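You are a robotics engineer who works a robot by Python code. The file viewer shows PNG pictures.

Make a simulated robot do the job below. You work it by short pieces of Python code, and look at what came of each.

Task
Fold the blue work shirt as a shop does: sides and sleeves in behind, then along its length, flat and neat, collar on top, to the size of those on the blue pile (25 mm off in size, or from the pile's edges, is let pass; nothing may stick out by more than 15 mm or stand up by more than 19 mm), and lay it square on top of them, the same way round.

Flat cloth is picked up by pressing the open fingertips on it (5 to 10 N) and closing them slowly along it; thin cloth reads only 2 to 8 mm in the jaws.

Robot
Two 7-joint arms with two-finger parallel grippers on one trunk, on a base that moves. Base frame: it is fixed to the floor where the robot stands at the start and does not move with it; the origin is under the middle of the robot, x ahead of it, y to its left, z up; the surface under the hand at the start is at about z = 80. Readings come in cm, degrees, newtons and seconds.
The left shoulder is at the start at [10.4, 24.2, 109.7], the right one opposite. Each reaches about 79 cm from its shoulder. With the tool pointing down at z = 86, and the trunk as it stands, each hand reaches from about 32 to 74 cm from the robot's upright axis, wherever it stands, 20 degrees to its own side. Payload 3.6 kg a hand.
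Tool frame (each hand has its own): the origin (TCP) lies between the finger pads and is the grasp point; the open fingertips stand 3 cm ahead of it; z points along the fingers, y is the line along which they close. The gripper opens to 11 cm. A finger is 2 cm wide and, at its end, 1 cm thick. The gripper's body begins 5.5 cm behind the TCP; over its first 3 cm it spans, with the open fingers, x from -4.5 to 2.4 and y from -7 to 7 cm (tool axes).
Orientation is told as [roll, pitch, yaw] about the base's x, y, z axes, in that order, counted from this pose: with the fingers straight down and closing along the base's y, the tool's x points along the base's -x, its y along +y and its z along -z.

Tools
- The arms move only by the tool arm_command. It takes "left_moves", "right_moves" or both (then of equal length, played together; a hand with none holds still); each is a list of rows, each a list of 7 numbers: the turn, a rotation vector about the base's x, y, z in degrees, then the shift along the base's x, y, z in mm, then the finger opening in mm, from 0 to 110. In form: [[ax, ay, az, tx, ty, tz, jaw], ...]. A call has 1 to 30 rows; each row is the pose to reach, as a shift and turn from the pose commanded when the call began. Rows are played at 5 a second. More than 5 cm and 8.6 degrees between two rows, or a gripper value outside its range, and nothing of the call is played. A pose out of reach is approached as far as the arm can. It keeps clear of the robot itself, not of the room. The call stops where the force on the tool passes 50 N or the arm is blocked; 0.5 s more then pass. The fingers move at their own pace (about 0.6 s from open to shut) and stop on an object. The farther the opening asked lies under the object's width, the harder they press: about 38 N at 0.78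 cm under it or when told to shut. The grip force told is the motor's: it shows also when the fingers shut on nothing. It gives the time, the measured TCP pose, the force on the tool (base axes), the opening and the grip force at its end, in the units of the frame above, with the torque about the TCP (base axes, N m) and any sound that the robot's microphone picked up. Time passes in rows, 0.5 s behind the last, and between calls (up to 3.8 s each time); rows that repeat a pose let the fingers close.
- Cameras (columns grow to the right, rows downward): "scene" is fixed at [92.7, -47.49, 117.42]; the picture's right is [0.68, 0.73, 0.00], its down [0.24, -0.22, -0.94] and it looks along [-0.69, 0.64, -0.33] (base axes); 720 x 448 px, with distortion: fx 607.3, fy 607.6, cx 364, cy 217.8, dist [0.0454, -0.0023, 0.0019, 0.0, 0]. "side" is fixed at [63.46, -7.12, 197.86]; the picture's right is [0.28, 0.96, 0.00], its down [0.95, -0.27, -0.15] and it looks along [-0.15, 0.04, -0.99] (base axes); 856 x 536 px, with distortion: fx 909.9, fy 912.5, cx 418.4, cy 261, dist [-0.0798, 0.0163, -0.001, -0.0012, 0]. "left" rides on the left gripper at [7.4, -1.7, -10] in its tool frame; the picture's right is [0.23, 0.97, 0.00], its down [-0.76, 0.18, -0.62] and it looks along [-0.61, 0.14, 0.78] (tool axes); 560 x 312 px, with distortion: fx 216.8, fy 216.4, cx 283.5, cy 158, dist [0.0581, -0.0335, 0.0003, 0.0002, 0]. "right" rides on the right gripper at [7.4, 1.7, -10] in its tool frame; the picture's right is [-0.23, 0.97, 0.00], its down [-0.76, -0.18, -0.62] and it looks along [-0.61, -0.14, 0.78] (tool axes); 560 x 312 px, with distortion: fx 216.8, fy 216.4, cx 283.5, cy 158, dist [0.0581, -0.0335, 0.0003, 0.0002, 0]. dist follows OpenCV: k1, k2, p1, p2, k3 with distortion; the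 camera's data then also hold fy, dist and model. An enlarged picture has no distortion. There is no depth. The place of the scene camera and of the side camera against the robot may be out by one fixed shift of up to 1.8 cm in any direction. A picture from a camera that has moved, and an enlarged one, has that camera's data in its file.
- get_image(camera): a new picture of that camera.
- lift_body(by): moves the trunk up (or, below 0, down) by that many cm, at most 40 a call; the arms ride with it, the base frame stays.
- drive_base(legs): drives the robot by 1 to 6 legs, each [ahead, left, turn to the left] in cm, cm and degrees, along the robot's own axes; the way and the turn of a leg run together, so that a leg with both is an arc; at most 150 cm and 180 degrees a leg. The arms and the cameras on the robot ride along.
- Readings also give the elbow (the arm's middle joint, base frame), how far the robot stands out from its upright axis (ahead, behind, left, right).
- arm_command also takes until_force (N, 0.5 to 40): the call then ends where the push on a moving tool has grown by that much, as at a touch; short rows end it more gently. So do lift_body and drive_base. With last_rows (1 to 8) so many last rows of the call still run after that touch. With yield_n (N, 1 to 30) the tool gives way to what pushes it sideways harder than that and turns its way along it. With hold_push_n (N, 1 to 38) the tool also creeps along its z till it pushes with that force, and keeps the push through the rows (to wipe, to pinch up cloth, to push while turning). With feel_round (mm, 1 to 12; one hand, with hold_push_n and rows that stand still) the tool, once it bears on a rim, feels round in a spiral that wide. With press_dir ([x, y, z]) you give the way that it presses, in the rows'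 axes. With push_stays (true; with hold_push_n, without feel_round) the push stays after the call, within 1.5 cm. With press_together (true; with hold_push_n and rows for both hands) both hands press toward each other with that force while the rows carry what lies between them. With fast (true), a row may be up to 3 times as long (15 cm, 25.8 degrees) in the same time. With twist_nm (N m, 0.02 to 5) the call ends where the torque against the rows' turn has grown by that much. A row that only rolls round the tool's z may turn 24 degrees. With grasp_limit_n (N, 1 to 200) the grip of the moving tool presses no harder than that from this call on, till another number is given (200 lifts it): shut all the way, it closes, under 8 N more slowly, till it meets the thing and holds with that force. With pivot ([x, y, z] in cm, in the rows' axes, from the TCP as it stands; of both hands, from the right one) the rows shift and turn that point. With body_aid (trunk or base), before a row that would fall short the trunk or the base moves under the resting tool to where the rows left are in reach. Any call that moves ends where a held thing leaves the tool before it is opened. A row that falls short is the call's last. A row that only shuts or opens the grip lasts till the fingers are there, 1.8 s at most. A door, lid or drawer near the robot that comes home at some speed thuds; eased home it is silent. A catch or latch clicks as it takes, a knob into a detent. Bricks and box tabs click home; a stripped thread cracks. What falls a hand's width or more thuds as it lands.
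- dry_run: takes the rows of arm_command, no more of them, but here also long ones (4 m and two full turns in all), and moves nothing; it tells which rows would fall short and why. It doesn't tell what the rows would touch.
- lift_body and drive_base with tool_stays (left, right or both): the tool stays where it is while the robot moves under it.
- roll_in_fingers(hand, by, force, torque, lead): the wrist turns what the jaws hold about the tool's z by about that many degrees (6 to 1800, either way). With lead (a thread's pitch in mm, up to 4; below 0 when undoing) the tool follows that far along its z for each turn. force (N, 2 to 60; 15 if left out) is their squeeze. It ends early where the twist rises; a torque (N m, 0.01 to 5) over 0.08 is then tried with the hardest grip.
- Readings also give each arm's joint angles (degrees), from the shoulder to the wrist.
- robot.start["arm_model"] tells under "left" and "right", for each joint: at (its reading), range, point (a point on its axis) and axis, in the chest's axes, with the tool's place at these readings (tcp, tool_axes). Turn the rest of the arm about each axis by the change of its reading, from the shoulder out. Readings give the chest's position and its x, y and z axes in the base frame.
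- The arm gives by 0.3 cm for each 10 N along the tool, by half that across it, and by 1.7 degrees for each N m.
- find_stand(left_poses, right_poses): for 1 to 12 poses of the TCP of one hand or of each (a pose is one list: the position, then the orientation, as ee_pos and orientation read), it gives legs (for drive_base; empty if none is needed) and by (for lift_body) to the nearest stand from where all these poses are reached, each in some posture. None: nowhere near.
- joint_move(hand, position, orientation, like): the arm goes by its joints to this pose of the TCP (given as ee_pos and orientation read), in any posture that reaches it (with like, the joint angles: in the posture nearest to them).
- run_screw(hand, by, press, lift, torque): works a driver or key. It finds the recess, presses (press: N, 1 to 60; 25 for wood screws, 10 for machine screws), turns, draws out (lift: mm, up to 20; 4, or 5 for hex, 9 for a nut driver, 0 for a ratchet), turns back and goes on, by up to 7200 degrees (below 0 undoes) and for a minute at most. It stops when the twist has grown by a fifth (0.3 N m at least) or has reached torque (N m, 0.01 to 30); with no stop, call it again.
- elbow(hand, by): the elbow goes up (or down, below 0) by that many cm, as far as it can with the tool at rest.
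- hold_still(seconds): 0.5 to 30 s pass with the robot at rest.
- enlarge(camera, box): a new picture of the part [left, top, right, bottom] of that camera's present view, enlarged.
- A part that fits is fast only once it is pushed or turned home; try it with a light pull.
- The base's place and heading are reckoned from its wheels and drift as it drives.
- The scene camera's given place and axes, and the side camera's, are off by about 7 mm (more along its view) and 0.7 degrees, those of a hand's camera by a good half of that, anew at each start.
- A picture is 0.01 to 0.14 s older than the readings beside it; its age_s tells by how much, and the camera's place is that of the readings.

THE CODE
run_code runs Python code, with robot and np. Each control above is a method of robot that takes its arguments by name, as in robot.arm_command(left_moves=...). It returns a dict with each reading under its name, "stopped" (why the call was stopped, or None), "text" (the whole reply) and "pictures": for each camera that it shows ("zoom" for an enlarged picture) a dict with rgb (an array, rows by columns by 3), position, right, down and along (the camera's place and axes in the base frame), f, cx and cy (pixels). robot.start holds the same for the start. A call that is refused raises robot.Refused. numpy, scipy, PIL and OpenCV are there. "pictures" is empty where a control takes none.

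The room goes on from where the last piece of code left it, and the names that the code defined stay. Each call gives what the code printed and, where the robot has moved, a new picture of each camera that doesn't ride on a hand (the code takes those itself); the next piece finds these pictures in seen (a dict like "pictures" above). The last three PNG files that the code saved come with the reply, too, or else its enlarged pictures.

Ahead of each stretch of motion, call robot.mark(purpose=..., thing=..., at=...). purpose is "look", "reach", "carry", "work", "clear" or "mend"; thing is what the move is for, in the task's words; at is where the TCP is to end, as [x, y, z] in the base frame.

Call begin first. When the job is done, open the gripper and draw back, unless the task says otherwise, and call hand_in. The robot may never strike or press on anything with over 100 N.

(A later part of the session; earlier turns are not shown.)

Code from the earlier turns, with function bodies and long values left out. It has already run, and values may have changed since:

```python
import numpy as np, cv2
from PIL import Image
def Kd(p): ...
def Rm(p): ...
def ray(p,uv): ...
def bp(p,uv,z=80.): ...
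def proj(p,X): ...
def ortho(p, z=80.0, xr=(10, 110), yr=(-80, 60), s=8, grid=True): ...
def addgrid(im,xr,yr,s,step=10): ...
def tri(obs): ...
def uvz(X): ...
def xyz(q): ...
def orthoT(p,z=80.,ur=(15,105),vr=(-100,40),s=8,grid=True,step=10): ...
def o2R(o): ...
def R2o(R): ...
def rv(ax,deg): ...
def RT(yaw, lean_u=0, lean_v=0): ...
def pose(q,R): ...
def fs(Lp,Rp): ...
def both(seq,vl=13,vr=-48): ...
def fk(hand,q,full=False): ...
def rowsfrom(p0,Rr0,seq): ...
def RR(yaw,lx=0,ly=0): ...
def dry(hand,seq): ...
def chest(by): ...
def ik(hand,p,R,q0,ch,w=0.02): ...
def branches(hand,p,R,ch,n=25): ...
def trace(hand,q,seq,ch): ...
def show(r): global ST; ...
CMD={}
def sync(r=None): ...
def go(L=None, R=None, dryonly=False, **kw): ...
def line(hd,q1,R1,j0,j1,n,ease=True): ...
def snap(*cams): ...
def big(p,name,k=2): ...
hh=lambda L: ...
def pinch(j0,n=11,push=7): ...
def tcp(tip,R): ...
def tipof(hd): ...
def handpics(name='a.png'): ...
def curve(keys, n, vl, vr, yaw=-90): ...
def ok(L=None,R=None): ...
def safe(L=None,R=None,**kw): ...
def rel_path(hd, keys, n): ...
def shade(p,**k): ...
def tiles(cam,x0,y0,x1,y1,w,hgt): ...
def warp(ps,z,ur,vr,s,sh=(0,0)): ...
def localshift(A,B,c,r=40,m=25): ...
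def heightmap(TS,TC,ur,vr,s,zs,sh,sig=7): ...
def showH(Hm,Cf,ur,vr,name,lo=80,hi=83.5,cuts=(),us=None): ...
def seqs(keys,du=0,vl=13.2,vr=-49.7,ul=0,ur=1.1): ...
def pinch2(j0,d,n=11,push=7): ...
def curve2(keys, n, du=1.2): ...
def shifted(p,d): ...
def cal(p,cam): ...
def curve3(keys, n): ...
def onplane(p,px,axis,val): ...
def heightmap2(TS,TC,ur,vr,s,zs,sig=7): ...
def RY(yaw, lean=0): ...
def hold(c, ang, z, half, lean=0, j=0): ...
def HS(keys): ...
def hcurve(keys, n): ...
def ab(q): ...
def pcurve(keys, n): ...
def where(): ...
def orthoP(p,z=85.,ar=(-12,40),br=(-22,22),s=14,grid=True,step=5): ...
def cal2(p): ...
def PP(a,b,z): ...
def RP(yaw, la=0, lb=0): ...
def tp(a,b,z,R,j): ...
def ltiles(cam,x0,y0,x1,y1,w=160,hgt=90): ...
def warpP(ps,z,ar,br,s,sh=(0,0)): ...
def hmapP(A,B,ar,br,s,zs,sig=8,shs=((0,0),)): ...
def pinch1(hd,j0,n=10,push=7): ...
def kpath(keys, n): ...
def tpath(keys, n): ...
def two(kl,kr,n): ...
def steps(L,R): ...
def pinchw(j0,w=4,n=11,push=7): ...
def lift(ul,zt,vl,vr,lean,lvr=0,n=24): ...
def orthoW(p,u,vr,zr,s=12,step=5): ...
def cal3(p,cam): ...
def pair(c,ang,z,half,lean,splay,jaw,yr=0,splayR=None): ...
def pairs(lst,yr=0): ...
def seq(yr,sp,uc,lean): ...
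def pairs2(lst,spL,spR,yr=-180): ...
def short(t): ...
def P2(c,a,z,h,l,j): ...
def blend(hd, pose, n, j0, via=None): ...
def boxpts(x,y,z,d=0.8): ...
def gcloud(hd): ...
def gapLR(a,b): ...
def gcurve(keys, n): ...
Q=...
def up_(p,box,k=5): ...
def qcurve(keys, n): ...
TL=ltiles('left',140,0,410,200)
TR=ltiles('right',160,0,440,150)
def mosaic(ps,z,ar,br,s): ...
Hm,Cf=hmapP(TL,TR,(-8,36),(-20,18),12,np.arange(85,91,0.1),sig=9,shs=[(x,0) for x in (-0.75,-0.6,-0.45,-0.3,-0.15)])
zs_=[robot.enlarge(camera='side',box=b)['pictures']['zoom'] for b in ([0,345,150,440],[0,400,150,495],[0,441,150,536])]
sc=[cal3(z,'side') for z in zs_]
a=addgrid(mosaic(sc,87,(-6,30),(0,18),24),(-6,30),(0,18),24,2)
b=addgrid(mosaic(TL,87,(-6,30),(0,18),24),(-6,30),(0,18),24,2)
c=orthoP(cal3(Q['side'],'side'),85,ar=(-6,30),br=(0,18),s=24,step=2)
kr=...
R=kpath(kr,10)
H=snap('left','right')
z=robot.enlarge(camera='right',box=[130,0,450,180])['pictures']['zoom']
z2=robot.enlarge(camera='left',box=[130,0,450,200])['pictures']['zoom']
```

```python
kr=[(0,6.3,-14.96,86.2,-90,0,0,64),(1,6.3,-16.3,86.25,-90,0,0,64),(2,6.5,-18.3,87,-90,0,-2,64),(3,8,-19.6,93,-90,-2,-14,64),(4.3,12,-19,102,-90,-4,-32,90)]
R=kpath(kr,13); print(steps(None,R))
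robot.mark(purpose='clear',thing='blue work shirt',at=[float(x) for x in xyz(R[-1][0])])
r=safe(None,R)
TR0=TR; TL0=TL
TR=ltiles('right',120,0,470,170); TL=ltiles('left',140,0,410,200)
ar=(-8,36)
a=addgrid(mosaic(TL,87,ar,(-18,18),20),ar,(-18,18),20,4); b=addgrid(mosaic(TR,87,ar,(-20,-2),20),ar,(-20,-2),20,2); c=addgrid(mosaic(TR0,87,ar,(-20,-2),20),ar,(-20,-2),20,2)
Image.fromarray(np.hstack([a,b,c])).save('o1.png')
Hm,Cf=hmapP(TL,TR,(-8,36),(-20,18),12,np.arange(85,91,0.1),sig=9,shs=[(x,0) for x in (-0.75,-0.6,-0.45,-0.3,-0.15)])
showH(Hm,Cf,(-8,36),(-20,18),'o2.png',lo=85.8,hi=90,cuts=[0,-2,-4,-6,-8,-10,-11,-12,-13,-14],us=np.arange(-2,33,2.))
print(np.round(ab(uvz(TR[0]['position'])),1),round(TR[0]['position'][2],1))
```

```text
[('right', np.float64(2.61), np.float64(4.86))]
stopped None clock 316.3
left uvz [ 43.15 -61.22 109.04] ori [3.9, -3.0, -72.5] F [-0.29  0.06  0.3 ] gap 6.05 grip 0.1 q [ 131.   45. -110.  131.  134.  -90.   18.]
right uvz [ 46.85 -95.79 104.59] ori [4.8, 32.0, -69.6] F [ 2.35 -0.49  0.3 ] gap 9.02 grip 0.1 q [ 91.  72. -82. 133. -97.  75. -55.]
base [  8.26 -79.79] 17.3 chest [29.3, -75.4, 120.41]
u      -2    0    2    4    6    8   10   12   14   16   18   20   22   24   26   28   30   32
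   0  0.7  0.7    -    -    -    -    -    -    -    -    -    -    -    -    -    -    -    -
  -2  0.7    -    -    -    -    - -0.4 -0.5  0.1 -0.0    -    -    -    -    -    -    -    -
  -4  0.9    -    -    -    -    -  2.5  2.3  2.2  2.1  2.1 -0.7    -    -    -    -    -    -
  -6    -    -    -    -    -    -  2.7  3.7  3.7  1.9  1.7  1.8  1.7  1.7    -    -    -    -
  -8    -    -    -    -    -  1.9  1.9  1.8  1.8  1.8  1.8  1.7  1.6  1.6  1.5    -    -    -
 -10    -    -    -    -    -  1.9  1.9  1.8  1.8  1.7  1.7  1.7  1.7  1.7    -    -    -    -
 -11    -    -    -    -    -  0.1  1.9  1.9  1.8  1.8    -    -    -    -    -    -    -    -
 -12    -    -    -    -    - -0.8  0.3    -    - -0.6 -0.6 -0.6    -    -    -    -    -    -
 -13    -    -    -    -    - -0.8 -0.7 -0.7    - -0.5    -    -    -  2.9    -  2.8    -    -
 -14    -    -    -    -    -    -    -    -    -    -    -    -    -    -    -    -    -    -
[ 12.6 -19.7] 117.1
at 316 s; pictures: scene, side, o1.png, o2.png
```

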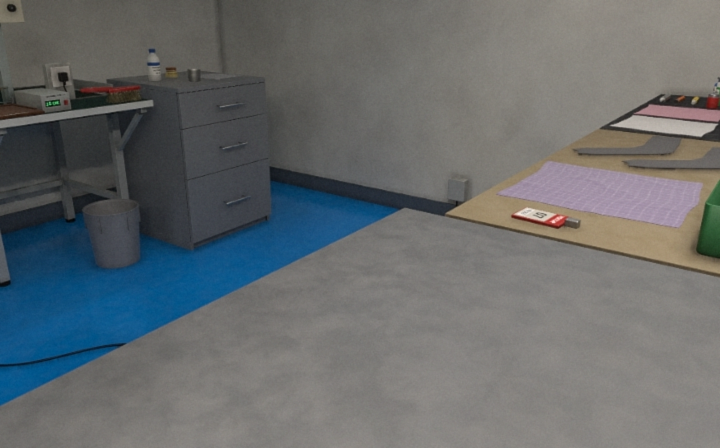

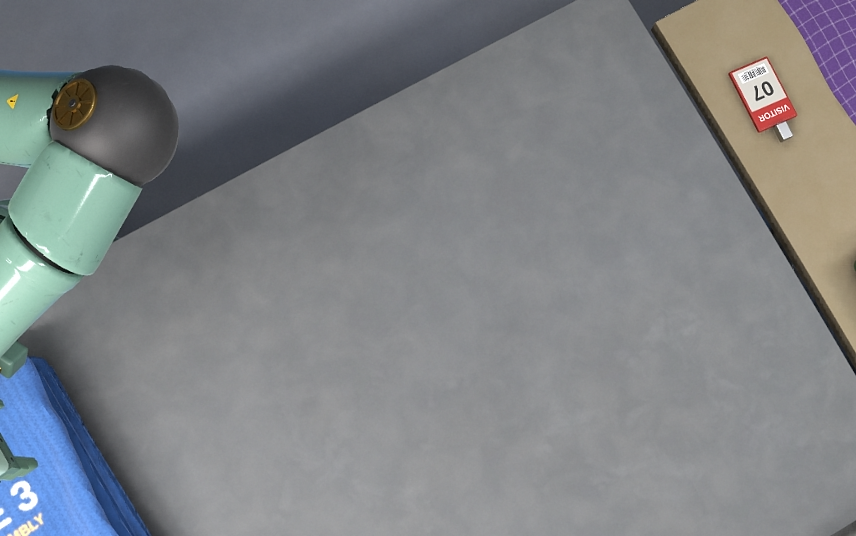

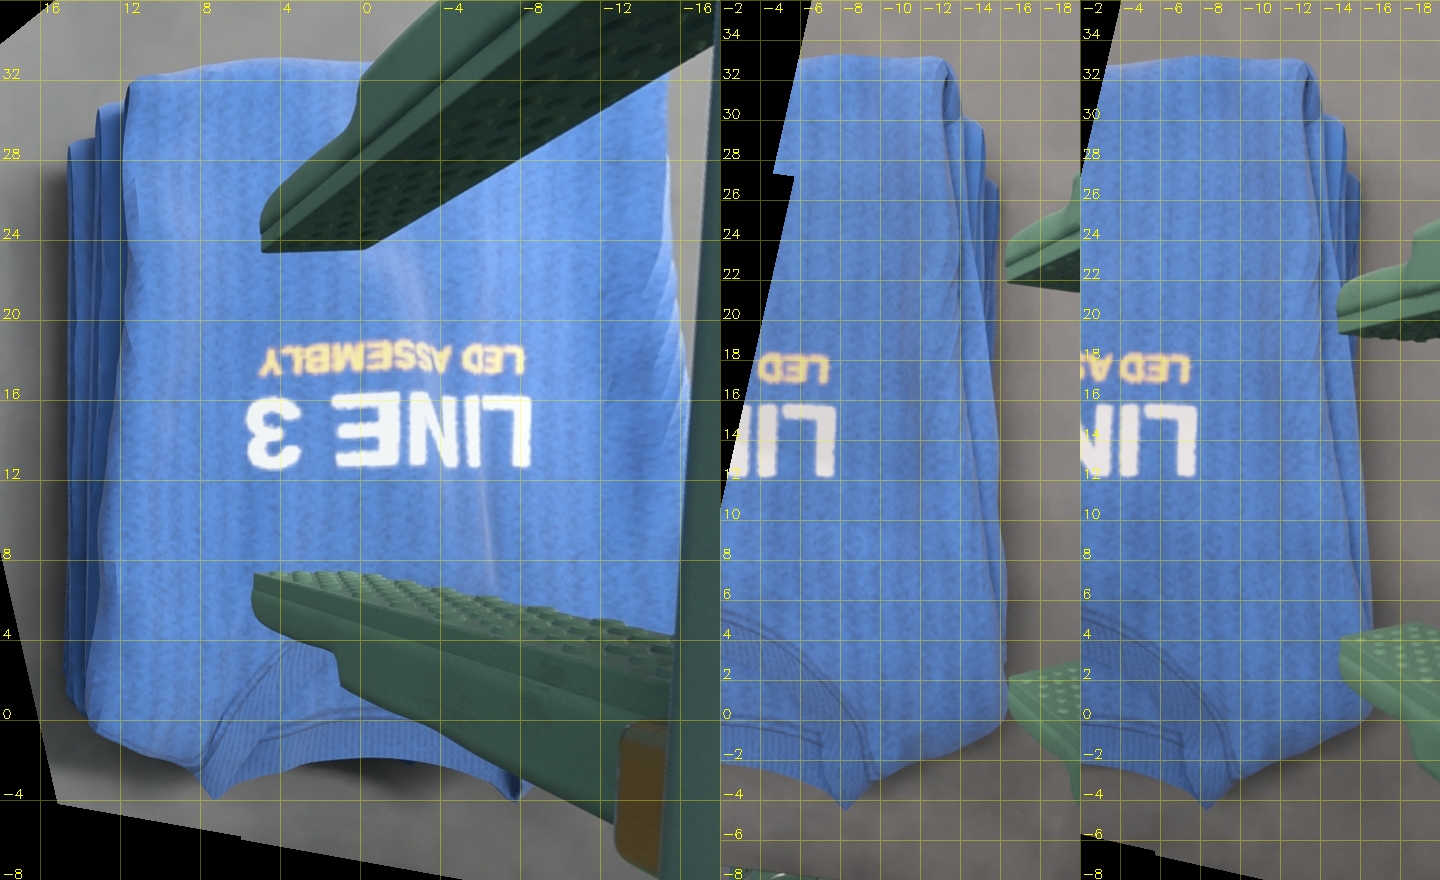

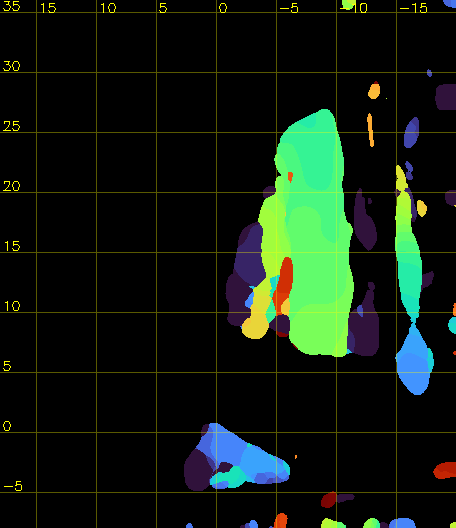

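```python
def nudgeR(lb,bend):
    c,s=np.cos(np.radians(lb)),np.sin(np.radians(lb))
    T=lambda b,z:(b-c,z+s)      # leading lower corner -> fingertip centre
    k1=[(0,12,-19,102,-90,-4,-32,90),(1,9,-20,94,-90,-2,-10,78),(2,7.2,-20.3,88,-90,0,lb*.6,68),(2.8,6.8,*T(-18.2,85.2),-90,0,lb,66)]
    k2=[(0,6.8,*T(-18.2,85.2),-90,0,lb,66),(1,6.8,*T(-16.4,85.05),-90,0,lb,66),(1.7,6.7,*T(-15.7,85.5),-90,0,lb,66),(2.3,6.6,*T(-15.2,86.0),-90,0,lb,66),(3.2,6.4,*T(-14.3,86.12),-90,0,lb,66),(4.6,6.1,*T(bend,86.12),-90,0,lb,66)]
    return kpath(k1,13),kpath(k2,11)
for lb in [15,20,25,30]:
    A_,B_=nudgeR(lb,-13); print(lb,steps(None,A_+B_),short(ok(None,A_+B_)), round(min(gapLR((uvz(CMD['left'][0]),CMD['left'][1]),x) for x in A_+B_),1))
```

```text
15 [('right', np.float64(1.92), np.float64(5.01))] every row is in reach 10.7
20 [('right', np.float64(1.92), np.float64(5.33))] every row is in reach 8.3
25 [('right', np.float64(1.93), np.float64(6.02))] every row is in reach 6.4
30 [('right', np.float64(1.94), np.float64(6.71))] every row is in reach 5.4
at 316 s; pictures: scene, side
```

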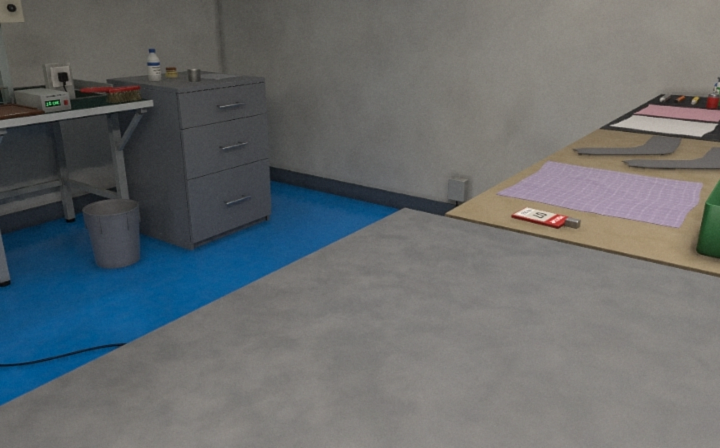

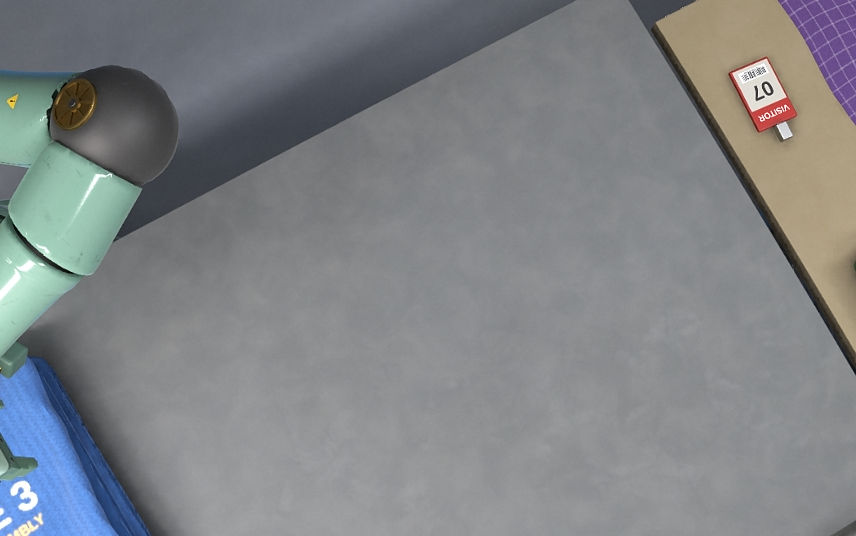

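```python
A_,B_=nudgeR(25,-13.0)
robot.mark(purpose='reach',thing='blue work shirt',at=[float(x) for x in xyz(A_[-1][0])])
r=safe(None,A_); F0=np.array(r['right_contact_force'])
robot.mark(purpose='work',thing='blue work shirt',at=[float(x) for x in xyz(B_[-1][0])])
r=safe(None,B_,until_force=6); print(ab(tipof('right')),tipof('right')[2])
H=snap('left','right')
z2=robot.enlarge(camera='left',box=[130,0,450,200])['pictures']['zoom']
Image.fromarray(np.vstack([H['right']['rgb'],z2['rgb']])).resize((1120,1248),Image.LANCZOS).save('o2.png')
Image.fromarray(orthoP(H['left'],87,ar=(-8,36),br=(-18,18),s=20,step=4)).save('o1.png')
```

```text
stopped None clock 319.5
left uvz [ 43.15 -61.22 109.05] ori [3.9, -3.0, -72.5] F [-0.84 -0.13  0.5 ] gap 6.05 grip 0.0 q [ 131.   45. -110.  131.  134.  -90.   18.]
right uvz [ 41.55 -93.51  88.39] ori [-0.2, -25.0, -72.1] F [-2.11 -0.79  1.9 ] gap 6.5 grip 0.0 q [  93.   25. -116.  125. -143.  116.  -25.]
base [  8.26 -79.79] 17.3 chest [29.31, -75.41, 120.38]
stopped None clock 322.3
left uvz [ 43.16 -61.19 109.04] ori [3.9, -3.1, -72.5] F [-0.66  0.24  0.2 ] gap 6.05 grip 0.1 q [ 131.   45. -110.  131.  134.  -90.   18.]
right uvz [ 40.32 -88.42  89.33] ori [-0.1, -25.0, -72.1] F [-1.56 -1.61  2.8 ] gap 6.5 grip 0.1 q [  92.   15. -112.  121. -140.  119.  -22.]
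base [  8.26 -79.79] 17.3 chest [29.31, -75.37, 120.38]
[  6.09 -13.85] 86.6110807800461
at 323 s; pictures: scene, side, o2.png, o1.png
```

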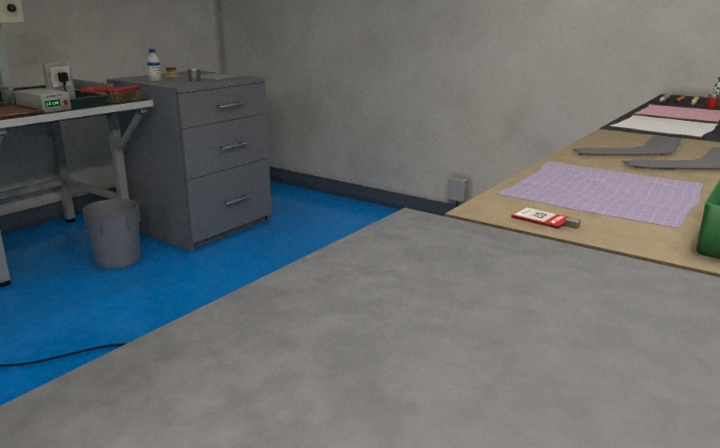

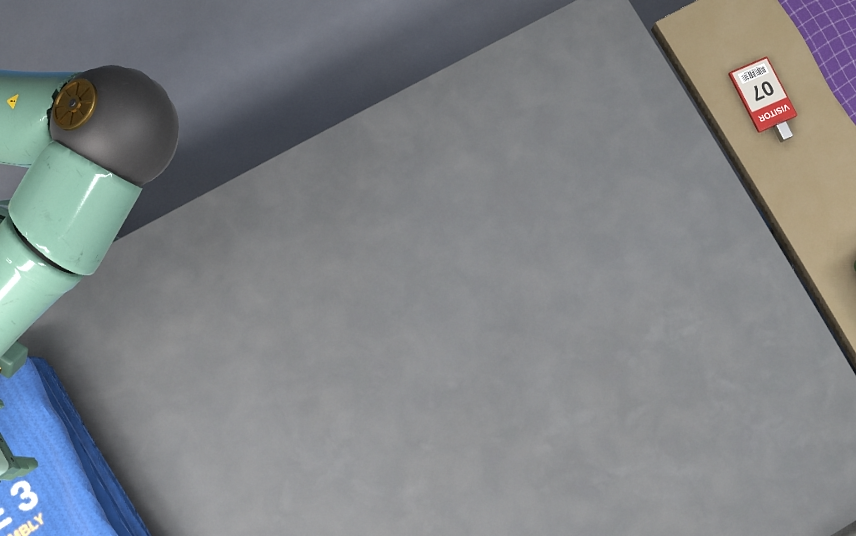

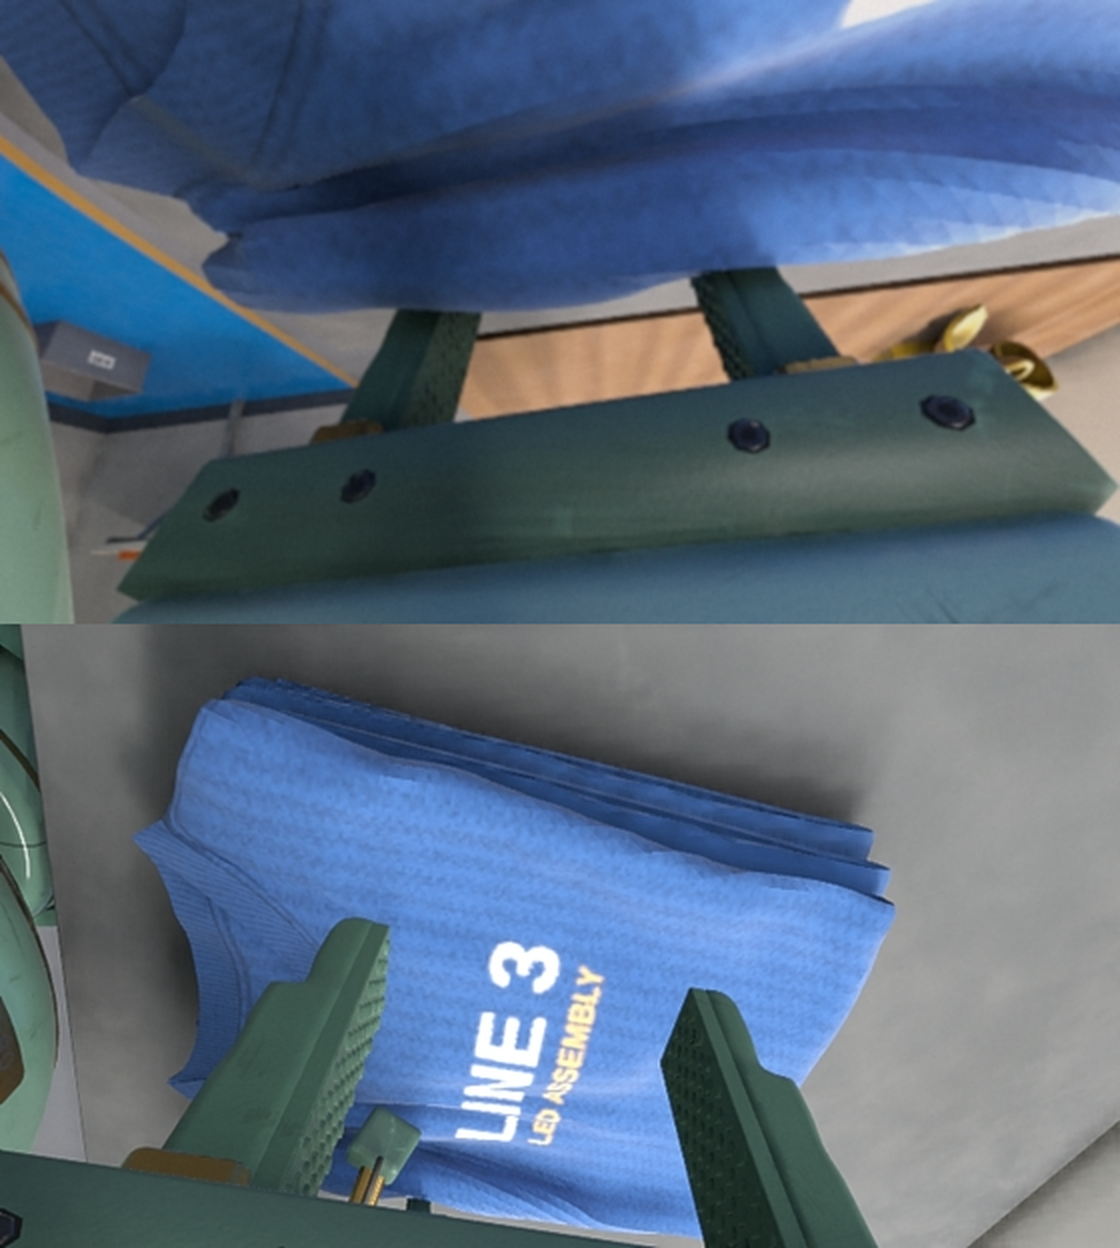

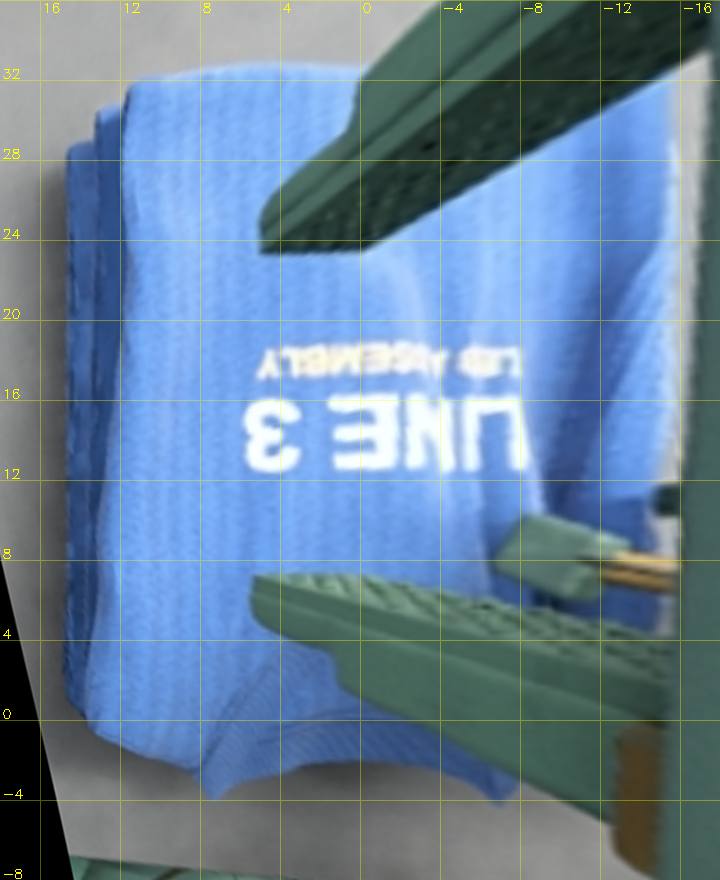

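```python
kr=[(0,6.09,-13.85,86.61,-90,0,25,66),(1,6.2,-15.6,86.7,-90,0,25,66),(2,6.4,-17.8,86.9,-90,0,23,66),(3,7,-20,88.8,-90,0,13,70),(4,9,-20,95,-90,-2,-8,84),(5.3,12,-19,102,-90,-4,-30,105)]
R=kpath(kr,17); print(steps(None,R))
robot.mark(purpose='clear',thing='blue work shirt',at=[float(x) for x in xyz(R[-1][0])])
r=safe(None,R)
TR1=TR; TL1=TL
TR=ltiles('right',120,0,470,170); TL=ltiles('left',140,0,410,200)
ar=(-8,36)
a=addgrid(mosaic(TL,87,ar,(-18,18),20),ar,(-18,18),20,4); b=addgrid(mosaic(TR,87,ar,(-20,-2),20),ar,(-20,-2),20,2); c=addgrid(mosaic(TR1,87,ar,(-20,-2),20),ar,(-20,-2),20,2)
Image.fromarray(np.hstack([a,b,c])).save('o1.png')
Hm,Cf=hmapP(TL,TR,(-8,36),(-20,18),12,np.arange(85,91,0.1),sig=9,shs=[(x,0) for x in (-0.75,-0.6,-0.45,-0.3,-0.15)])
showH(Hm,Cf,(-8,36),(-20,18),'o2.png',lo=85.8,hi=90,cuts=[0,-2,-4,-6,-8,-10,-11,-12,-13,-14],us=np.arange(-2,33,2.))
print(np.round(ab(uvz(TR[0]['position'])),1),round(TR[0]['position'][2],1))
```

```text
[('right', np.float64(2.38), np.float64(7.34))]
stopped None clock 327.1
left uvz [ 43.17 -61.2  109.04] ori [3.9, -3.0, -72.5] F [-0.59 -0.39  0.4 ] gap 6.05 grip 0.0 q [ 131.   45. -110.  131.  134.  -90.   18.]
right uvz [ 46.86 -95.69 104.58] ori [4.5, 29.6, -69.9] F [ 2.33 -0.08  0.2 ] gap 10.5 grip 0.1 q [ 94.  70. -84. 133. -99.  77. -53.]
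base [  8.26 -79.79] 17.3 chest [29.32, -75.38, 120.38]
u      -2    0    2    4    6    8   10   12   14   16   18   20   22   24   26   28   30   32
   0 -0.3 -0.3    -    -    -    -    -    -    -    -    -    -    -    -    -    -    -    -
  -2  0.7    -    -    -    -    -    -    -    -    -    -    -    -    -    -    -    -    -
  -4  0.9    -    -    -    -    -  2.6  1.5  0.2  1.3    -    -    -    -    -    -    -    -
  -6    -    -    -    -    -    - -0.0  2.1  2.1  1.9  1.8  1.7  1.7  1.6    -    -    -    -
  -8    -    -    -    -    -  1.4  1.3  2.1  2.0  1.8  1.8  1.7  1.6  1.6  1.5    -    -    -
 -10    -    -    -    -    -  2.1    -    -  1.8  1.8  1.8  1.7  1.7  1.7  1.7    -    -    -
 -11    -    -    -    -    -    -    -    -    - -0.2 -0.2    -    -    -    -    -    -    -
 -12    -    -    -    -    -    -    -    - -0.0 -0.1 -0.2    -    -    -    -    -    -    -
 -13    -    -    -    -    -    -    -    -    -    -    -    -    -  2.9  2.9    -    -    -
 -14    -    -    -    -    -    -    -    -    -    -    -    -    -    -    -    -    -    -
[ 12.7 -19.1] 117.0
at 327 s; pictures: scene, side, o1.png, o2.png
```

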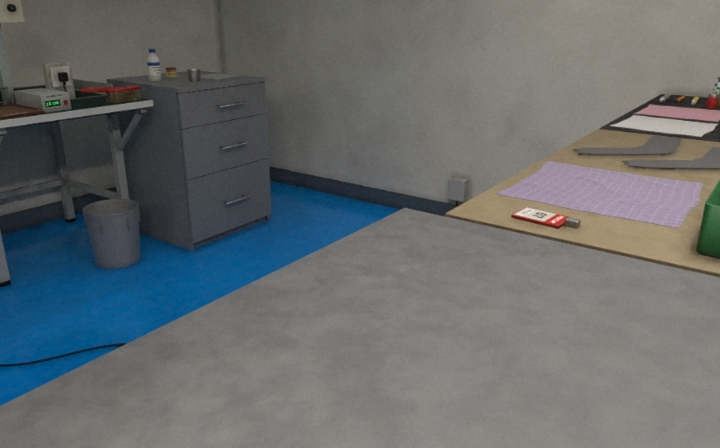

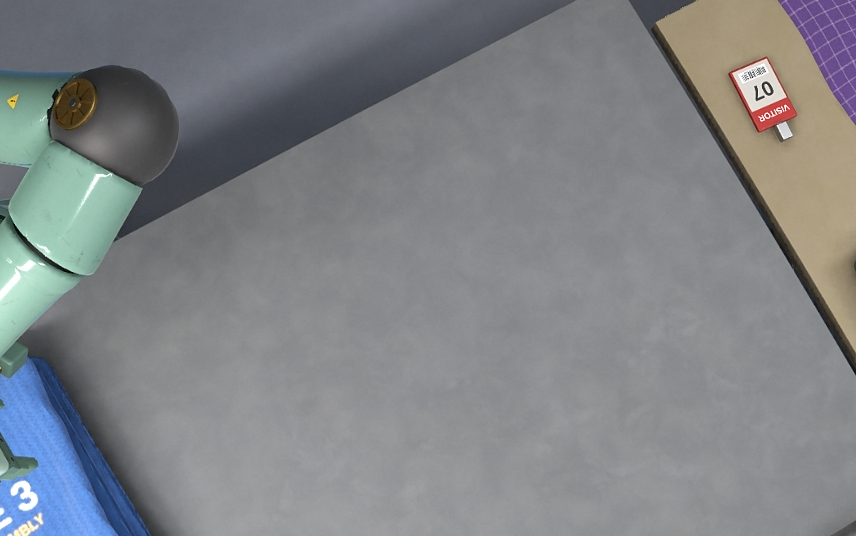

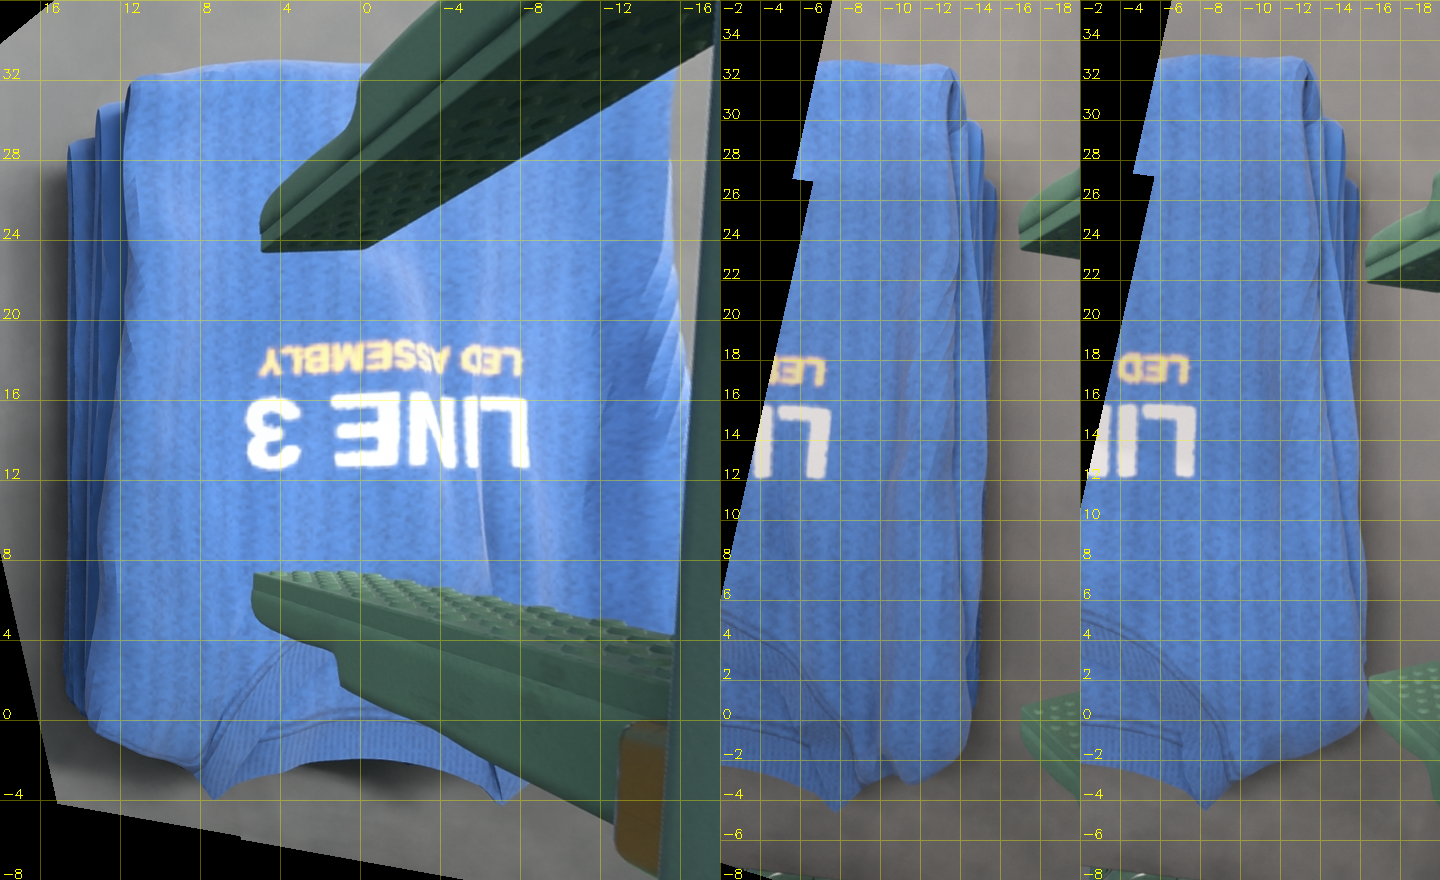

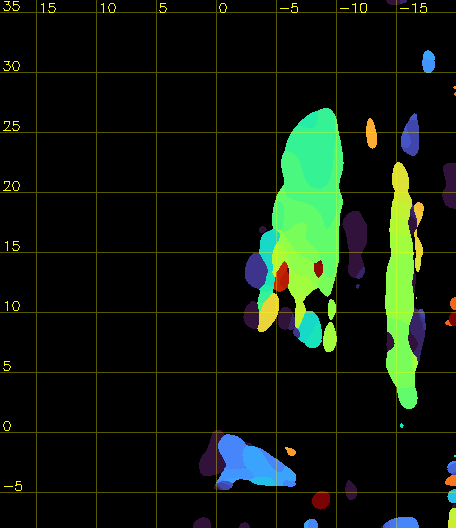

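```python
kr=[(0,12,-19,102,-90,-4,-30,105),(1,9,-15.5,98.5,-90,-2,-16,85),(2,6,-12.6,94,-90,0,-4,70)]
R=kpath(kr,7); print(steps(None,R))
robot.mark(purpose='reach',thing='blue work shirt',at=[float(x) for x in xyz(R[-1][0])])
r=safe(None,R)
TH=ltiles('right',60,0,520,190)
ar=(-8,30); br=(-20,-4)
Hm,Cf=hmapP(TR,TH,ar,br,16,np.arange(85,92,0.1),sig=8,shs=[(x,0) for x in (-0.2,0,0.2)])
showH(Hm,Cf,ar,br,'o2.png',lo=85.8,hi=90.5,cuts=[-7,-8,-9,-10,-11,-12,-13,-14],us=np.arange(-2,29,2.))
Image.fromarray(np.hstack([addgrid(mosaic(P_,z,ar,br,22),ar,br,22,2) for z in (87.5,89.3) for P_ in (TR,TH)])).save('o1.png')
```

```text
[('right', np.float64(1.86), np.float64(4.25))]
stopped None clock 329.0
left uvz [ 43.17 -61.2  109.04] ori [3.9, -3.0, -72.5] F [-0.69  0.14  0.3 ] gap 6.05 grip 0.0 q [ 131.   45. -110.  131.  134.  -90.   18.]
right uvz [ 40.25 -88.63  96.96] ori [-0.3, 3.9, -72.2] F [ 0.18 -0.14  0.6 ] gap 7.0 grip 0.1 q [  96.   38.  -98.  138. -128.   98.  -21.]
base [  8.26 -79.79] 17.3 chest [29.31, -75.38, 120.38]
u      -2    0    2    4    6    8   10   12   14   16   18   20   22   24   26   28
  -7  1.0    -  2.0  2.2  2.2  2.3  2.2  2.1  1.9  1.8    -    -    -    -    -    -
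  -8  1.0    -  2.1  2.2  2.2  2.2  2.1  2.0  1.8  1.7  1.7  1.6  1.6    -    -    -
  -9    -  1.7  1.9  2.0  2.0  2.0  1.9  1.8  1.7  1.7  1.7  1.6  1.6  1.6  1.6    -
 -10  1.9  1.7  1.9  2.1  2.1  2.1  2.0  1.8  1.8  1.7  1.7  1.7  1.7  1.7  1.7  1.9
 -11  1.7    -    -    -    -    -    -    -    -    -  2.0  1.9  1.9  2.0  2.1    -
 -12  3.1  3.7  4.1  4.1  4.0    -  4.1  4.0    -  3.7    -    -    -  6.1    -    -
 -13  2.9    -  4.0  4.2  4.1    -    -    -    -  3.7    -    -    -  2.9  3.0    -
 -14  2.1    -    -    -  2.2  3.5  3.3    -    -  3.2  3.2  2.9  2.4  2.2    -  1.1
at 329 s; pictures: scene, side, o2.png, o1.png
```

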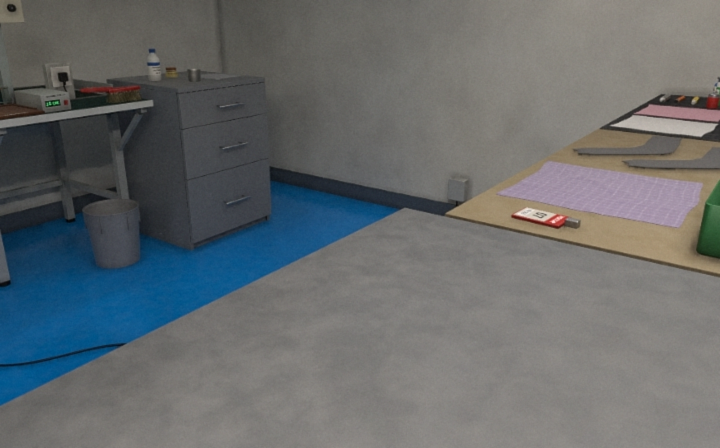

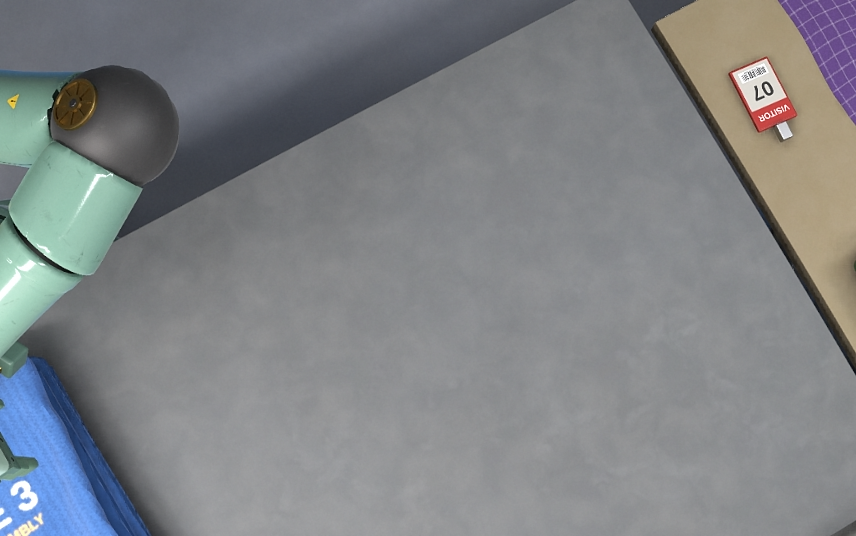

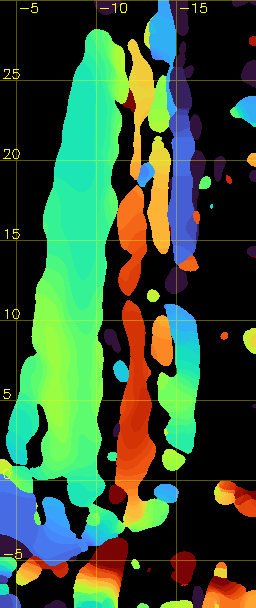

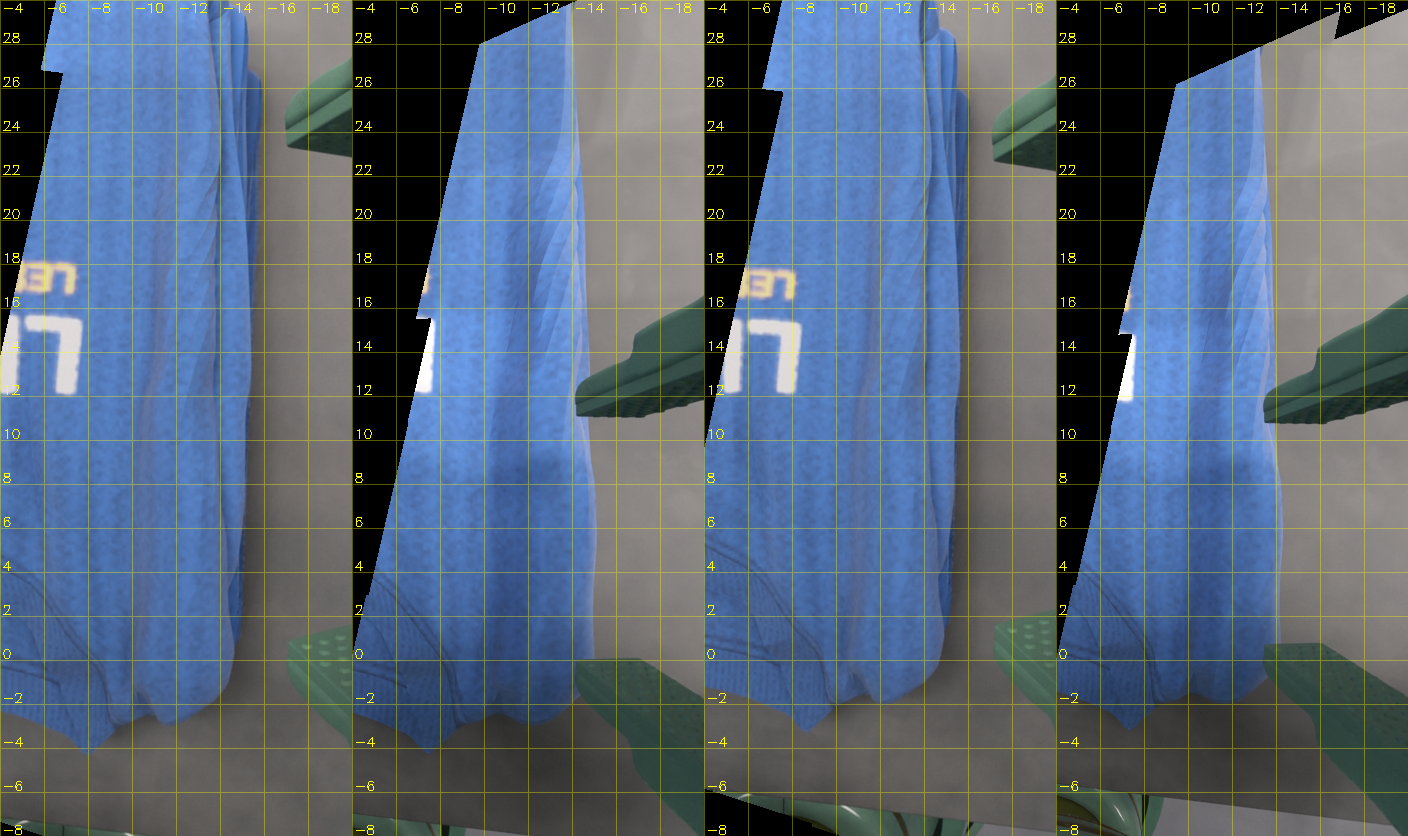

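```python
kr=[(0,6,-12.6,94,-90,0,-4,70),(1,7.2,-12.2,90.6,-90,0,0,82),(2,7.3,-12.4,88.9,-90,0,0,82),(3,7.3,-12.9,87.7,-90,0,0,82),(3.6,7.3,-13.0,87.5,-90,0,0,82),(4.6,7.3,-13.0,89,-90,0,0,82),(5.4,7,-12.9,91.5,-90,0,-1,82),(6.2,6.5,-12.6,94,-90,0,-4,82)]
R=kpath(kr,16); print(steps(None,R))
robot.mark(purpose='work',thing='blue work shirt',at=[float(x) for x in xyz(R[8][0])])
r=safe(None,R)
TH0=TH; TH=ltiles('right',60,0,520,190); TL=ltiles('left',140,0,410,200)
Image.fromarray(np.hstack([addgrid(mosaic(P_,87.5,ar,br,22),ar,br,22,2) for P_ in (TH0,TH,TL,TL1)])).save('o1.png')
```

```text
[('right', np.float64(1.7), np.float64(2.21))]
stopped None clock 332.8
left uvz [ 43.17 -61.19 109.03] ori [3.9, -3.1, -72.5] F [-0.49  0.1   0.2 ] gap 6.05 grip 0.1 q [ 131.   45. -110.  131.  134.  -90.   18.]
right uvz [ 40.71 -88.63  96.96] ori [0.1, 3.8, -72.3] F [-0.1   0.02  0.6 ] gap 8.12 grip 0.0 q [  96.   38.  -98.  137. -128.   97.  -21.]
base [  8.26 -79.79] 17.3 chest [29.32, -75.37, 120.38]
at 333 s; pictures: scene, side, o1.png
```

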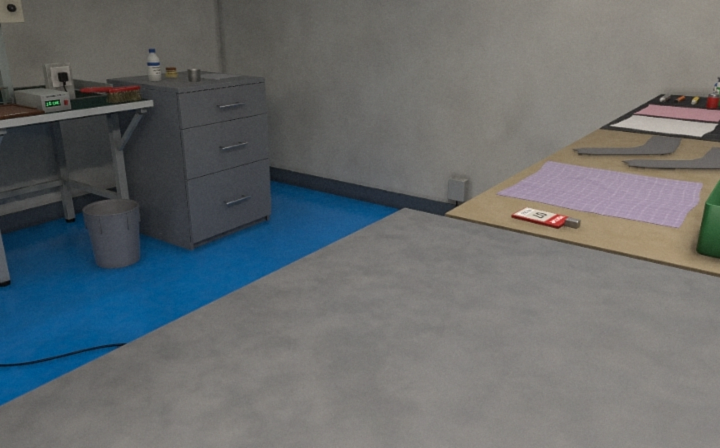

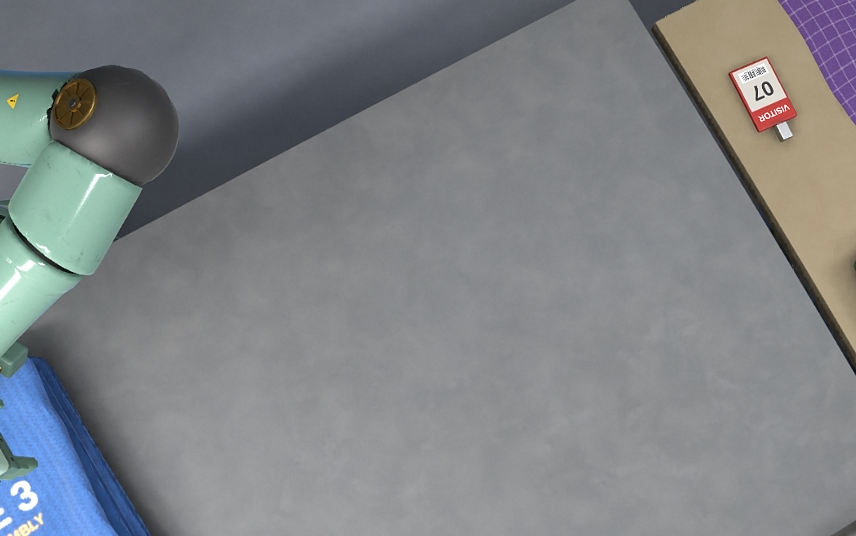

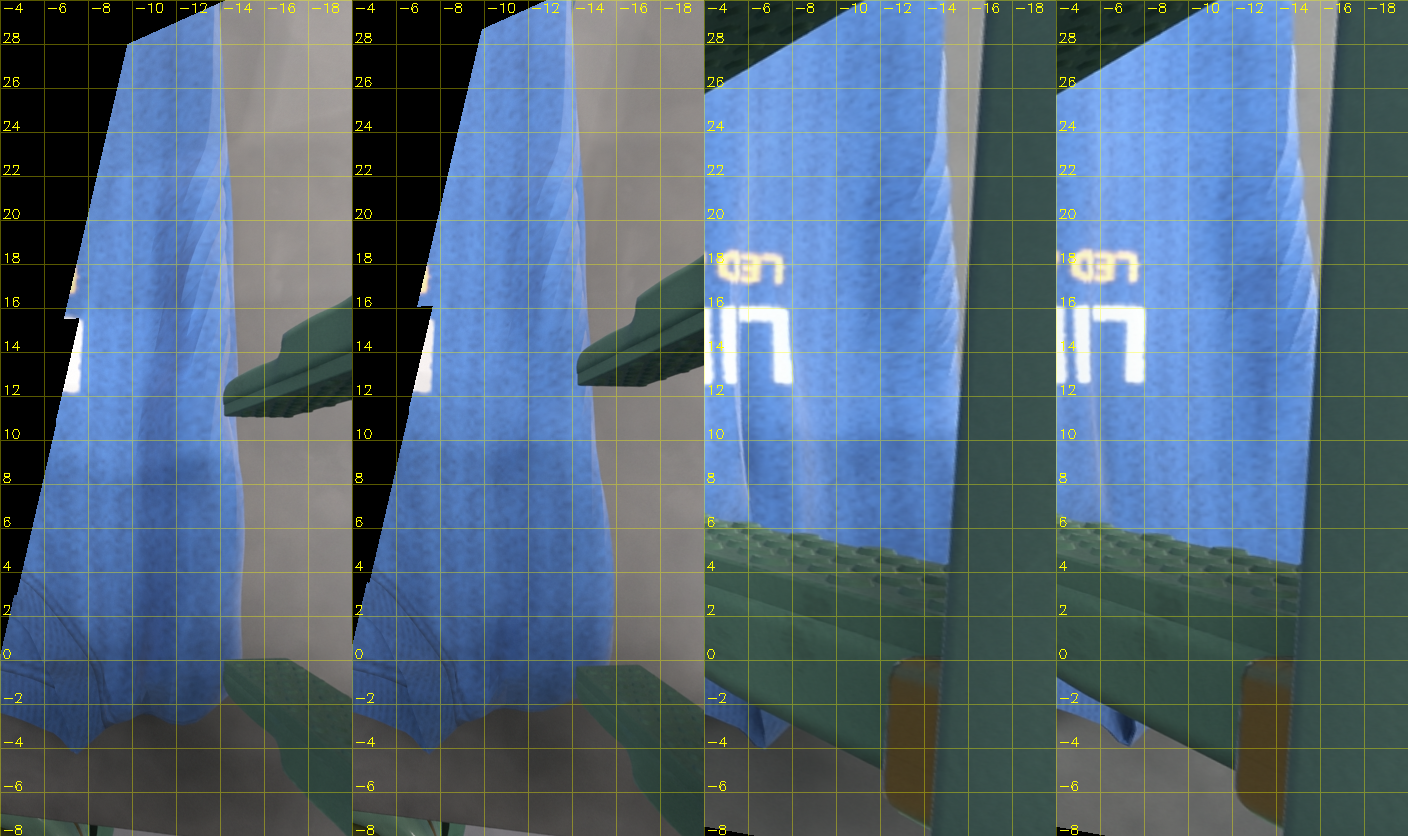

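```python
kr=[(0,6.5,-12.6,94,-90,0,-4,82),(1,9,-15.5,98.5,-90,-2,-17,95),(2,12,-19,102,-90,-4,-32,105)]
R=kpath(kr,7); print(steps(None,R))
robot.mark(purpose='clear',thing='blue work shirt',at=[float(x) for x in xyz(R[-1][0])])
r=safe(None,R)
TR2=TR; TR=ltiles('right',120,0,470,170)
Hm,Cf=hmapP(TR,TH,ar,br,16,np.arange(85,92,0.1),sig=8,shs=[(x,0) for x in (-0.2,0,0.2)])
showH(Hm,Cf,ar,br,'o2.png',lo=85.8,hi=90.5,cuts=[-6,-7,-8,-9,-10,-11,-12,-12.5,-13,-13.5,-14,-14.5],us=np.arange(-2,29,2.))
A2=(-8,36)
Image.fromarray(np.hstack([addgrid(mosaic(TL,87,A2,(-18,18),20),A2,(-18,18),20,4)]+[addgrid(mosaic(P_,87,A2,(-20,-2),20),A2,(-20,-2),20,2) for P_ in (TR,TR0)])).save('o1.png')
```

```text
[('right', np.float64(1.79), np.float64(4.53))]
stopped None clock 334.6
left uvz [ 43.16 -61.21 109.04] ori [3.9, -3.1, -72.5] F [-0.78  0.16  0.4 ] gap 6.05 grip 0.1 q [ 131.   45. -110.  131.  134.  -90.   18.]
right uvz [ 46.93 -95.83 104.5 ] ori [4.8, 31.7, -69.6] F [ 2.04 -0.02  0.1 ] gap 10.53 grip 0.0 q [ 91.  72. -82. 133. -98.  75. -55.]
base [  8.26 -79.79] 17.3 chest [29.32, -75.39, 120.38]
u      -2    0    2    4    6    8   10   12   14   16   18   20   22   24   26   28
  -6  1.3  2.1    -  1.7  2.0    -    -    -    -    -    -    -    -    -    -    -
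  -7  1.2    -  2.0  2.2  2.2  2.3  2.3  2.2  1.9  1.8  1.8    -    -    -    -    -
  -8  1.2    -  2.1  2.2  2.2  2.2  2.1  2.0  1.8  1.7  1.7  1.6  1.6    -    -    -
  -9  1.3  1.6  2.0  2.0  2.0  2.0  1.8  1.8  1.7  1.7  1.7  1.6  1.6  1.6  1.6    -
 -10  1.9    -  2.1  2.1  2.1  2.0  1.8  1.7  1.7  1.7  1.7  1.7  1.7  1.7  1.8  2.0
 -11  1.4    -  2.4  2.4  2.3    -    -  1.8  1.9  1.9  2.0  2.0  1.9  2.0  2.2  2.3
 -12  2.2  3.0  3.1  3.0  3.0  2.8  2.9  2.1    -    -    -  0.8    -  6.0    -    -
 -12  2.3  3.0  3.2  3.2  3.2  3.0  3.0  2.5  2.8  3.2  3.2  3.1  2.9  2.9  3.0    -
 -13  2.2  3.0  3.2  3.4  3.3  3.2  3.1  2.7  2.9  3.2  3.2    -    -  2.9  3.0    -
 -13  2.2  3.0  3.3  3.4  3.5  3.3  3.1  2.7  3.0  3.2    -  2.7  2.4  2.9    -  1.2
 -14  1.3    -  3.3  3.5  3.6    -    -    -    -  2.6  2.8  2.7  2.4  2.2    -  1.2
 -14    -    -  3.3  3.4    -  3.0  2.6    -    -  2.6  2.8  2.7  2.4  1.1    -  1.1
at 335 s; pictures: scene, side, o2.png, o1.png
```

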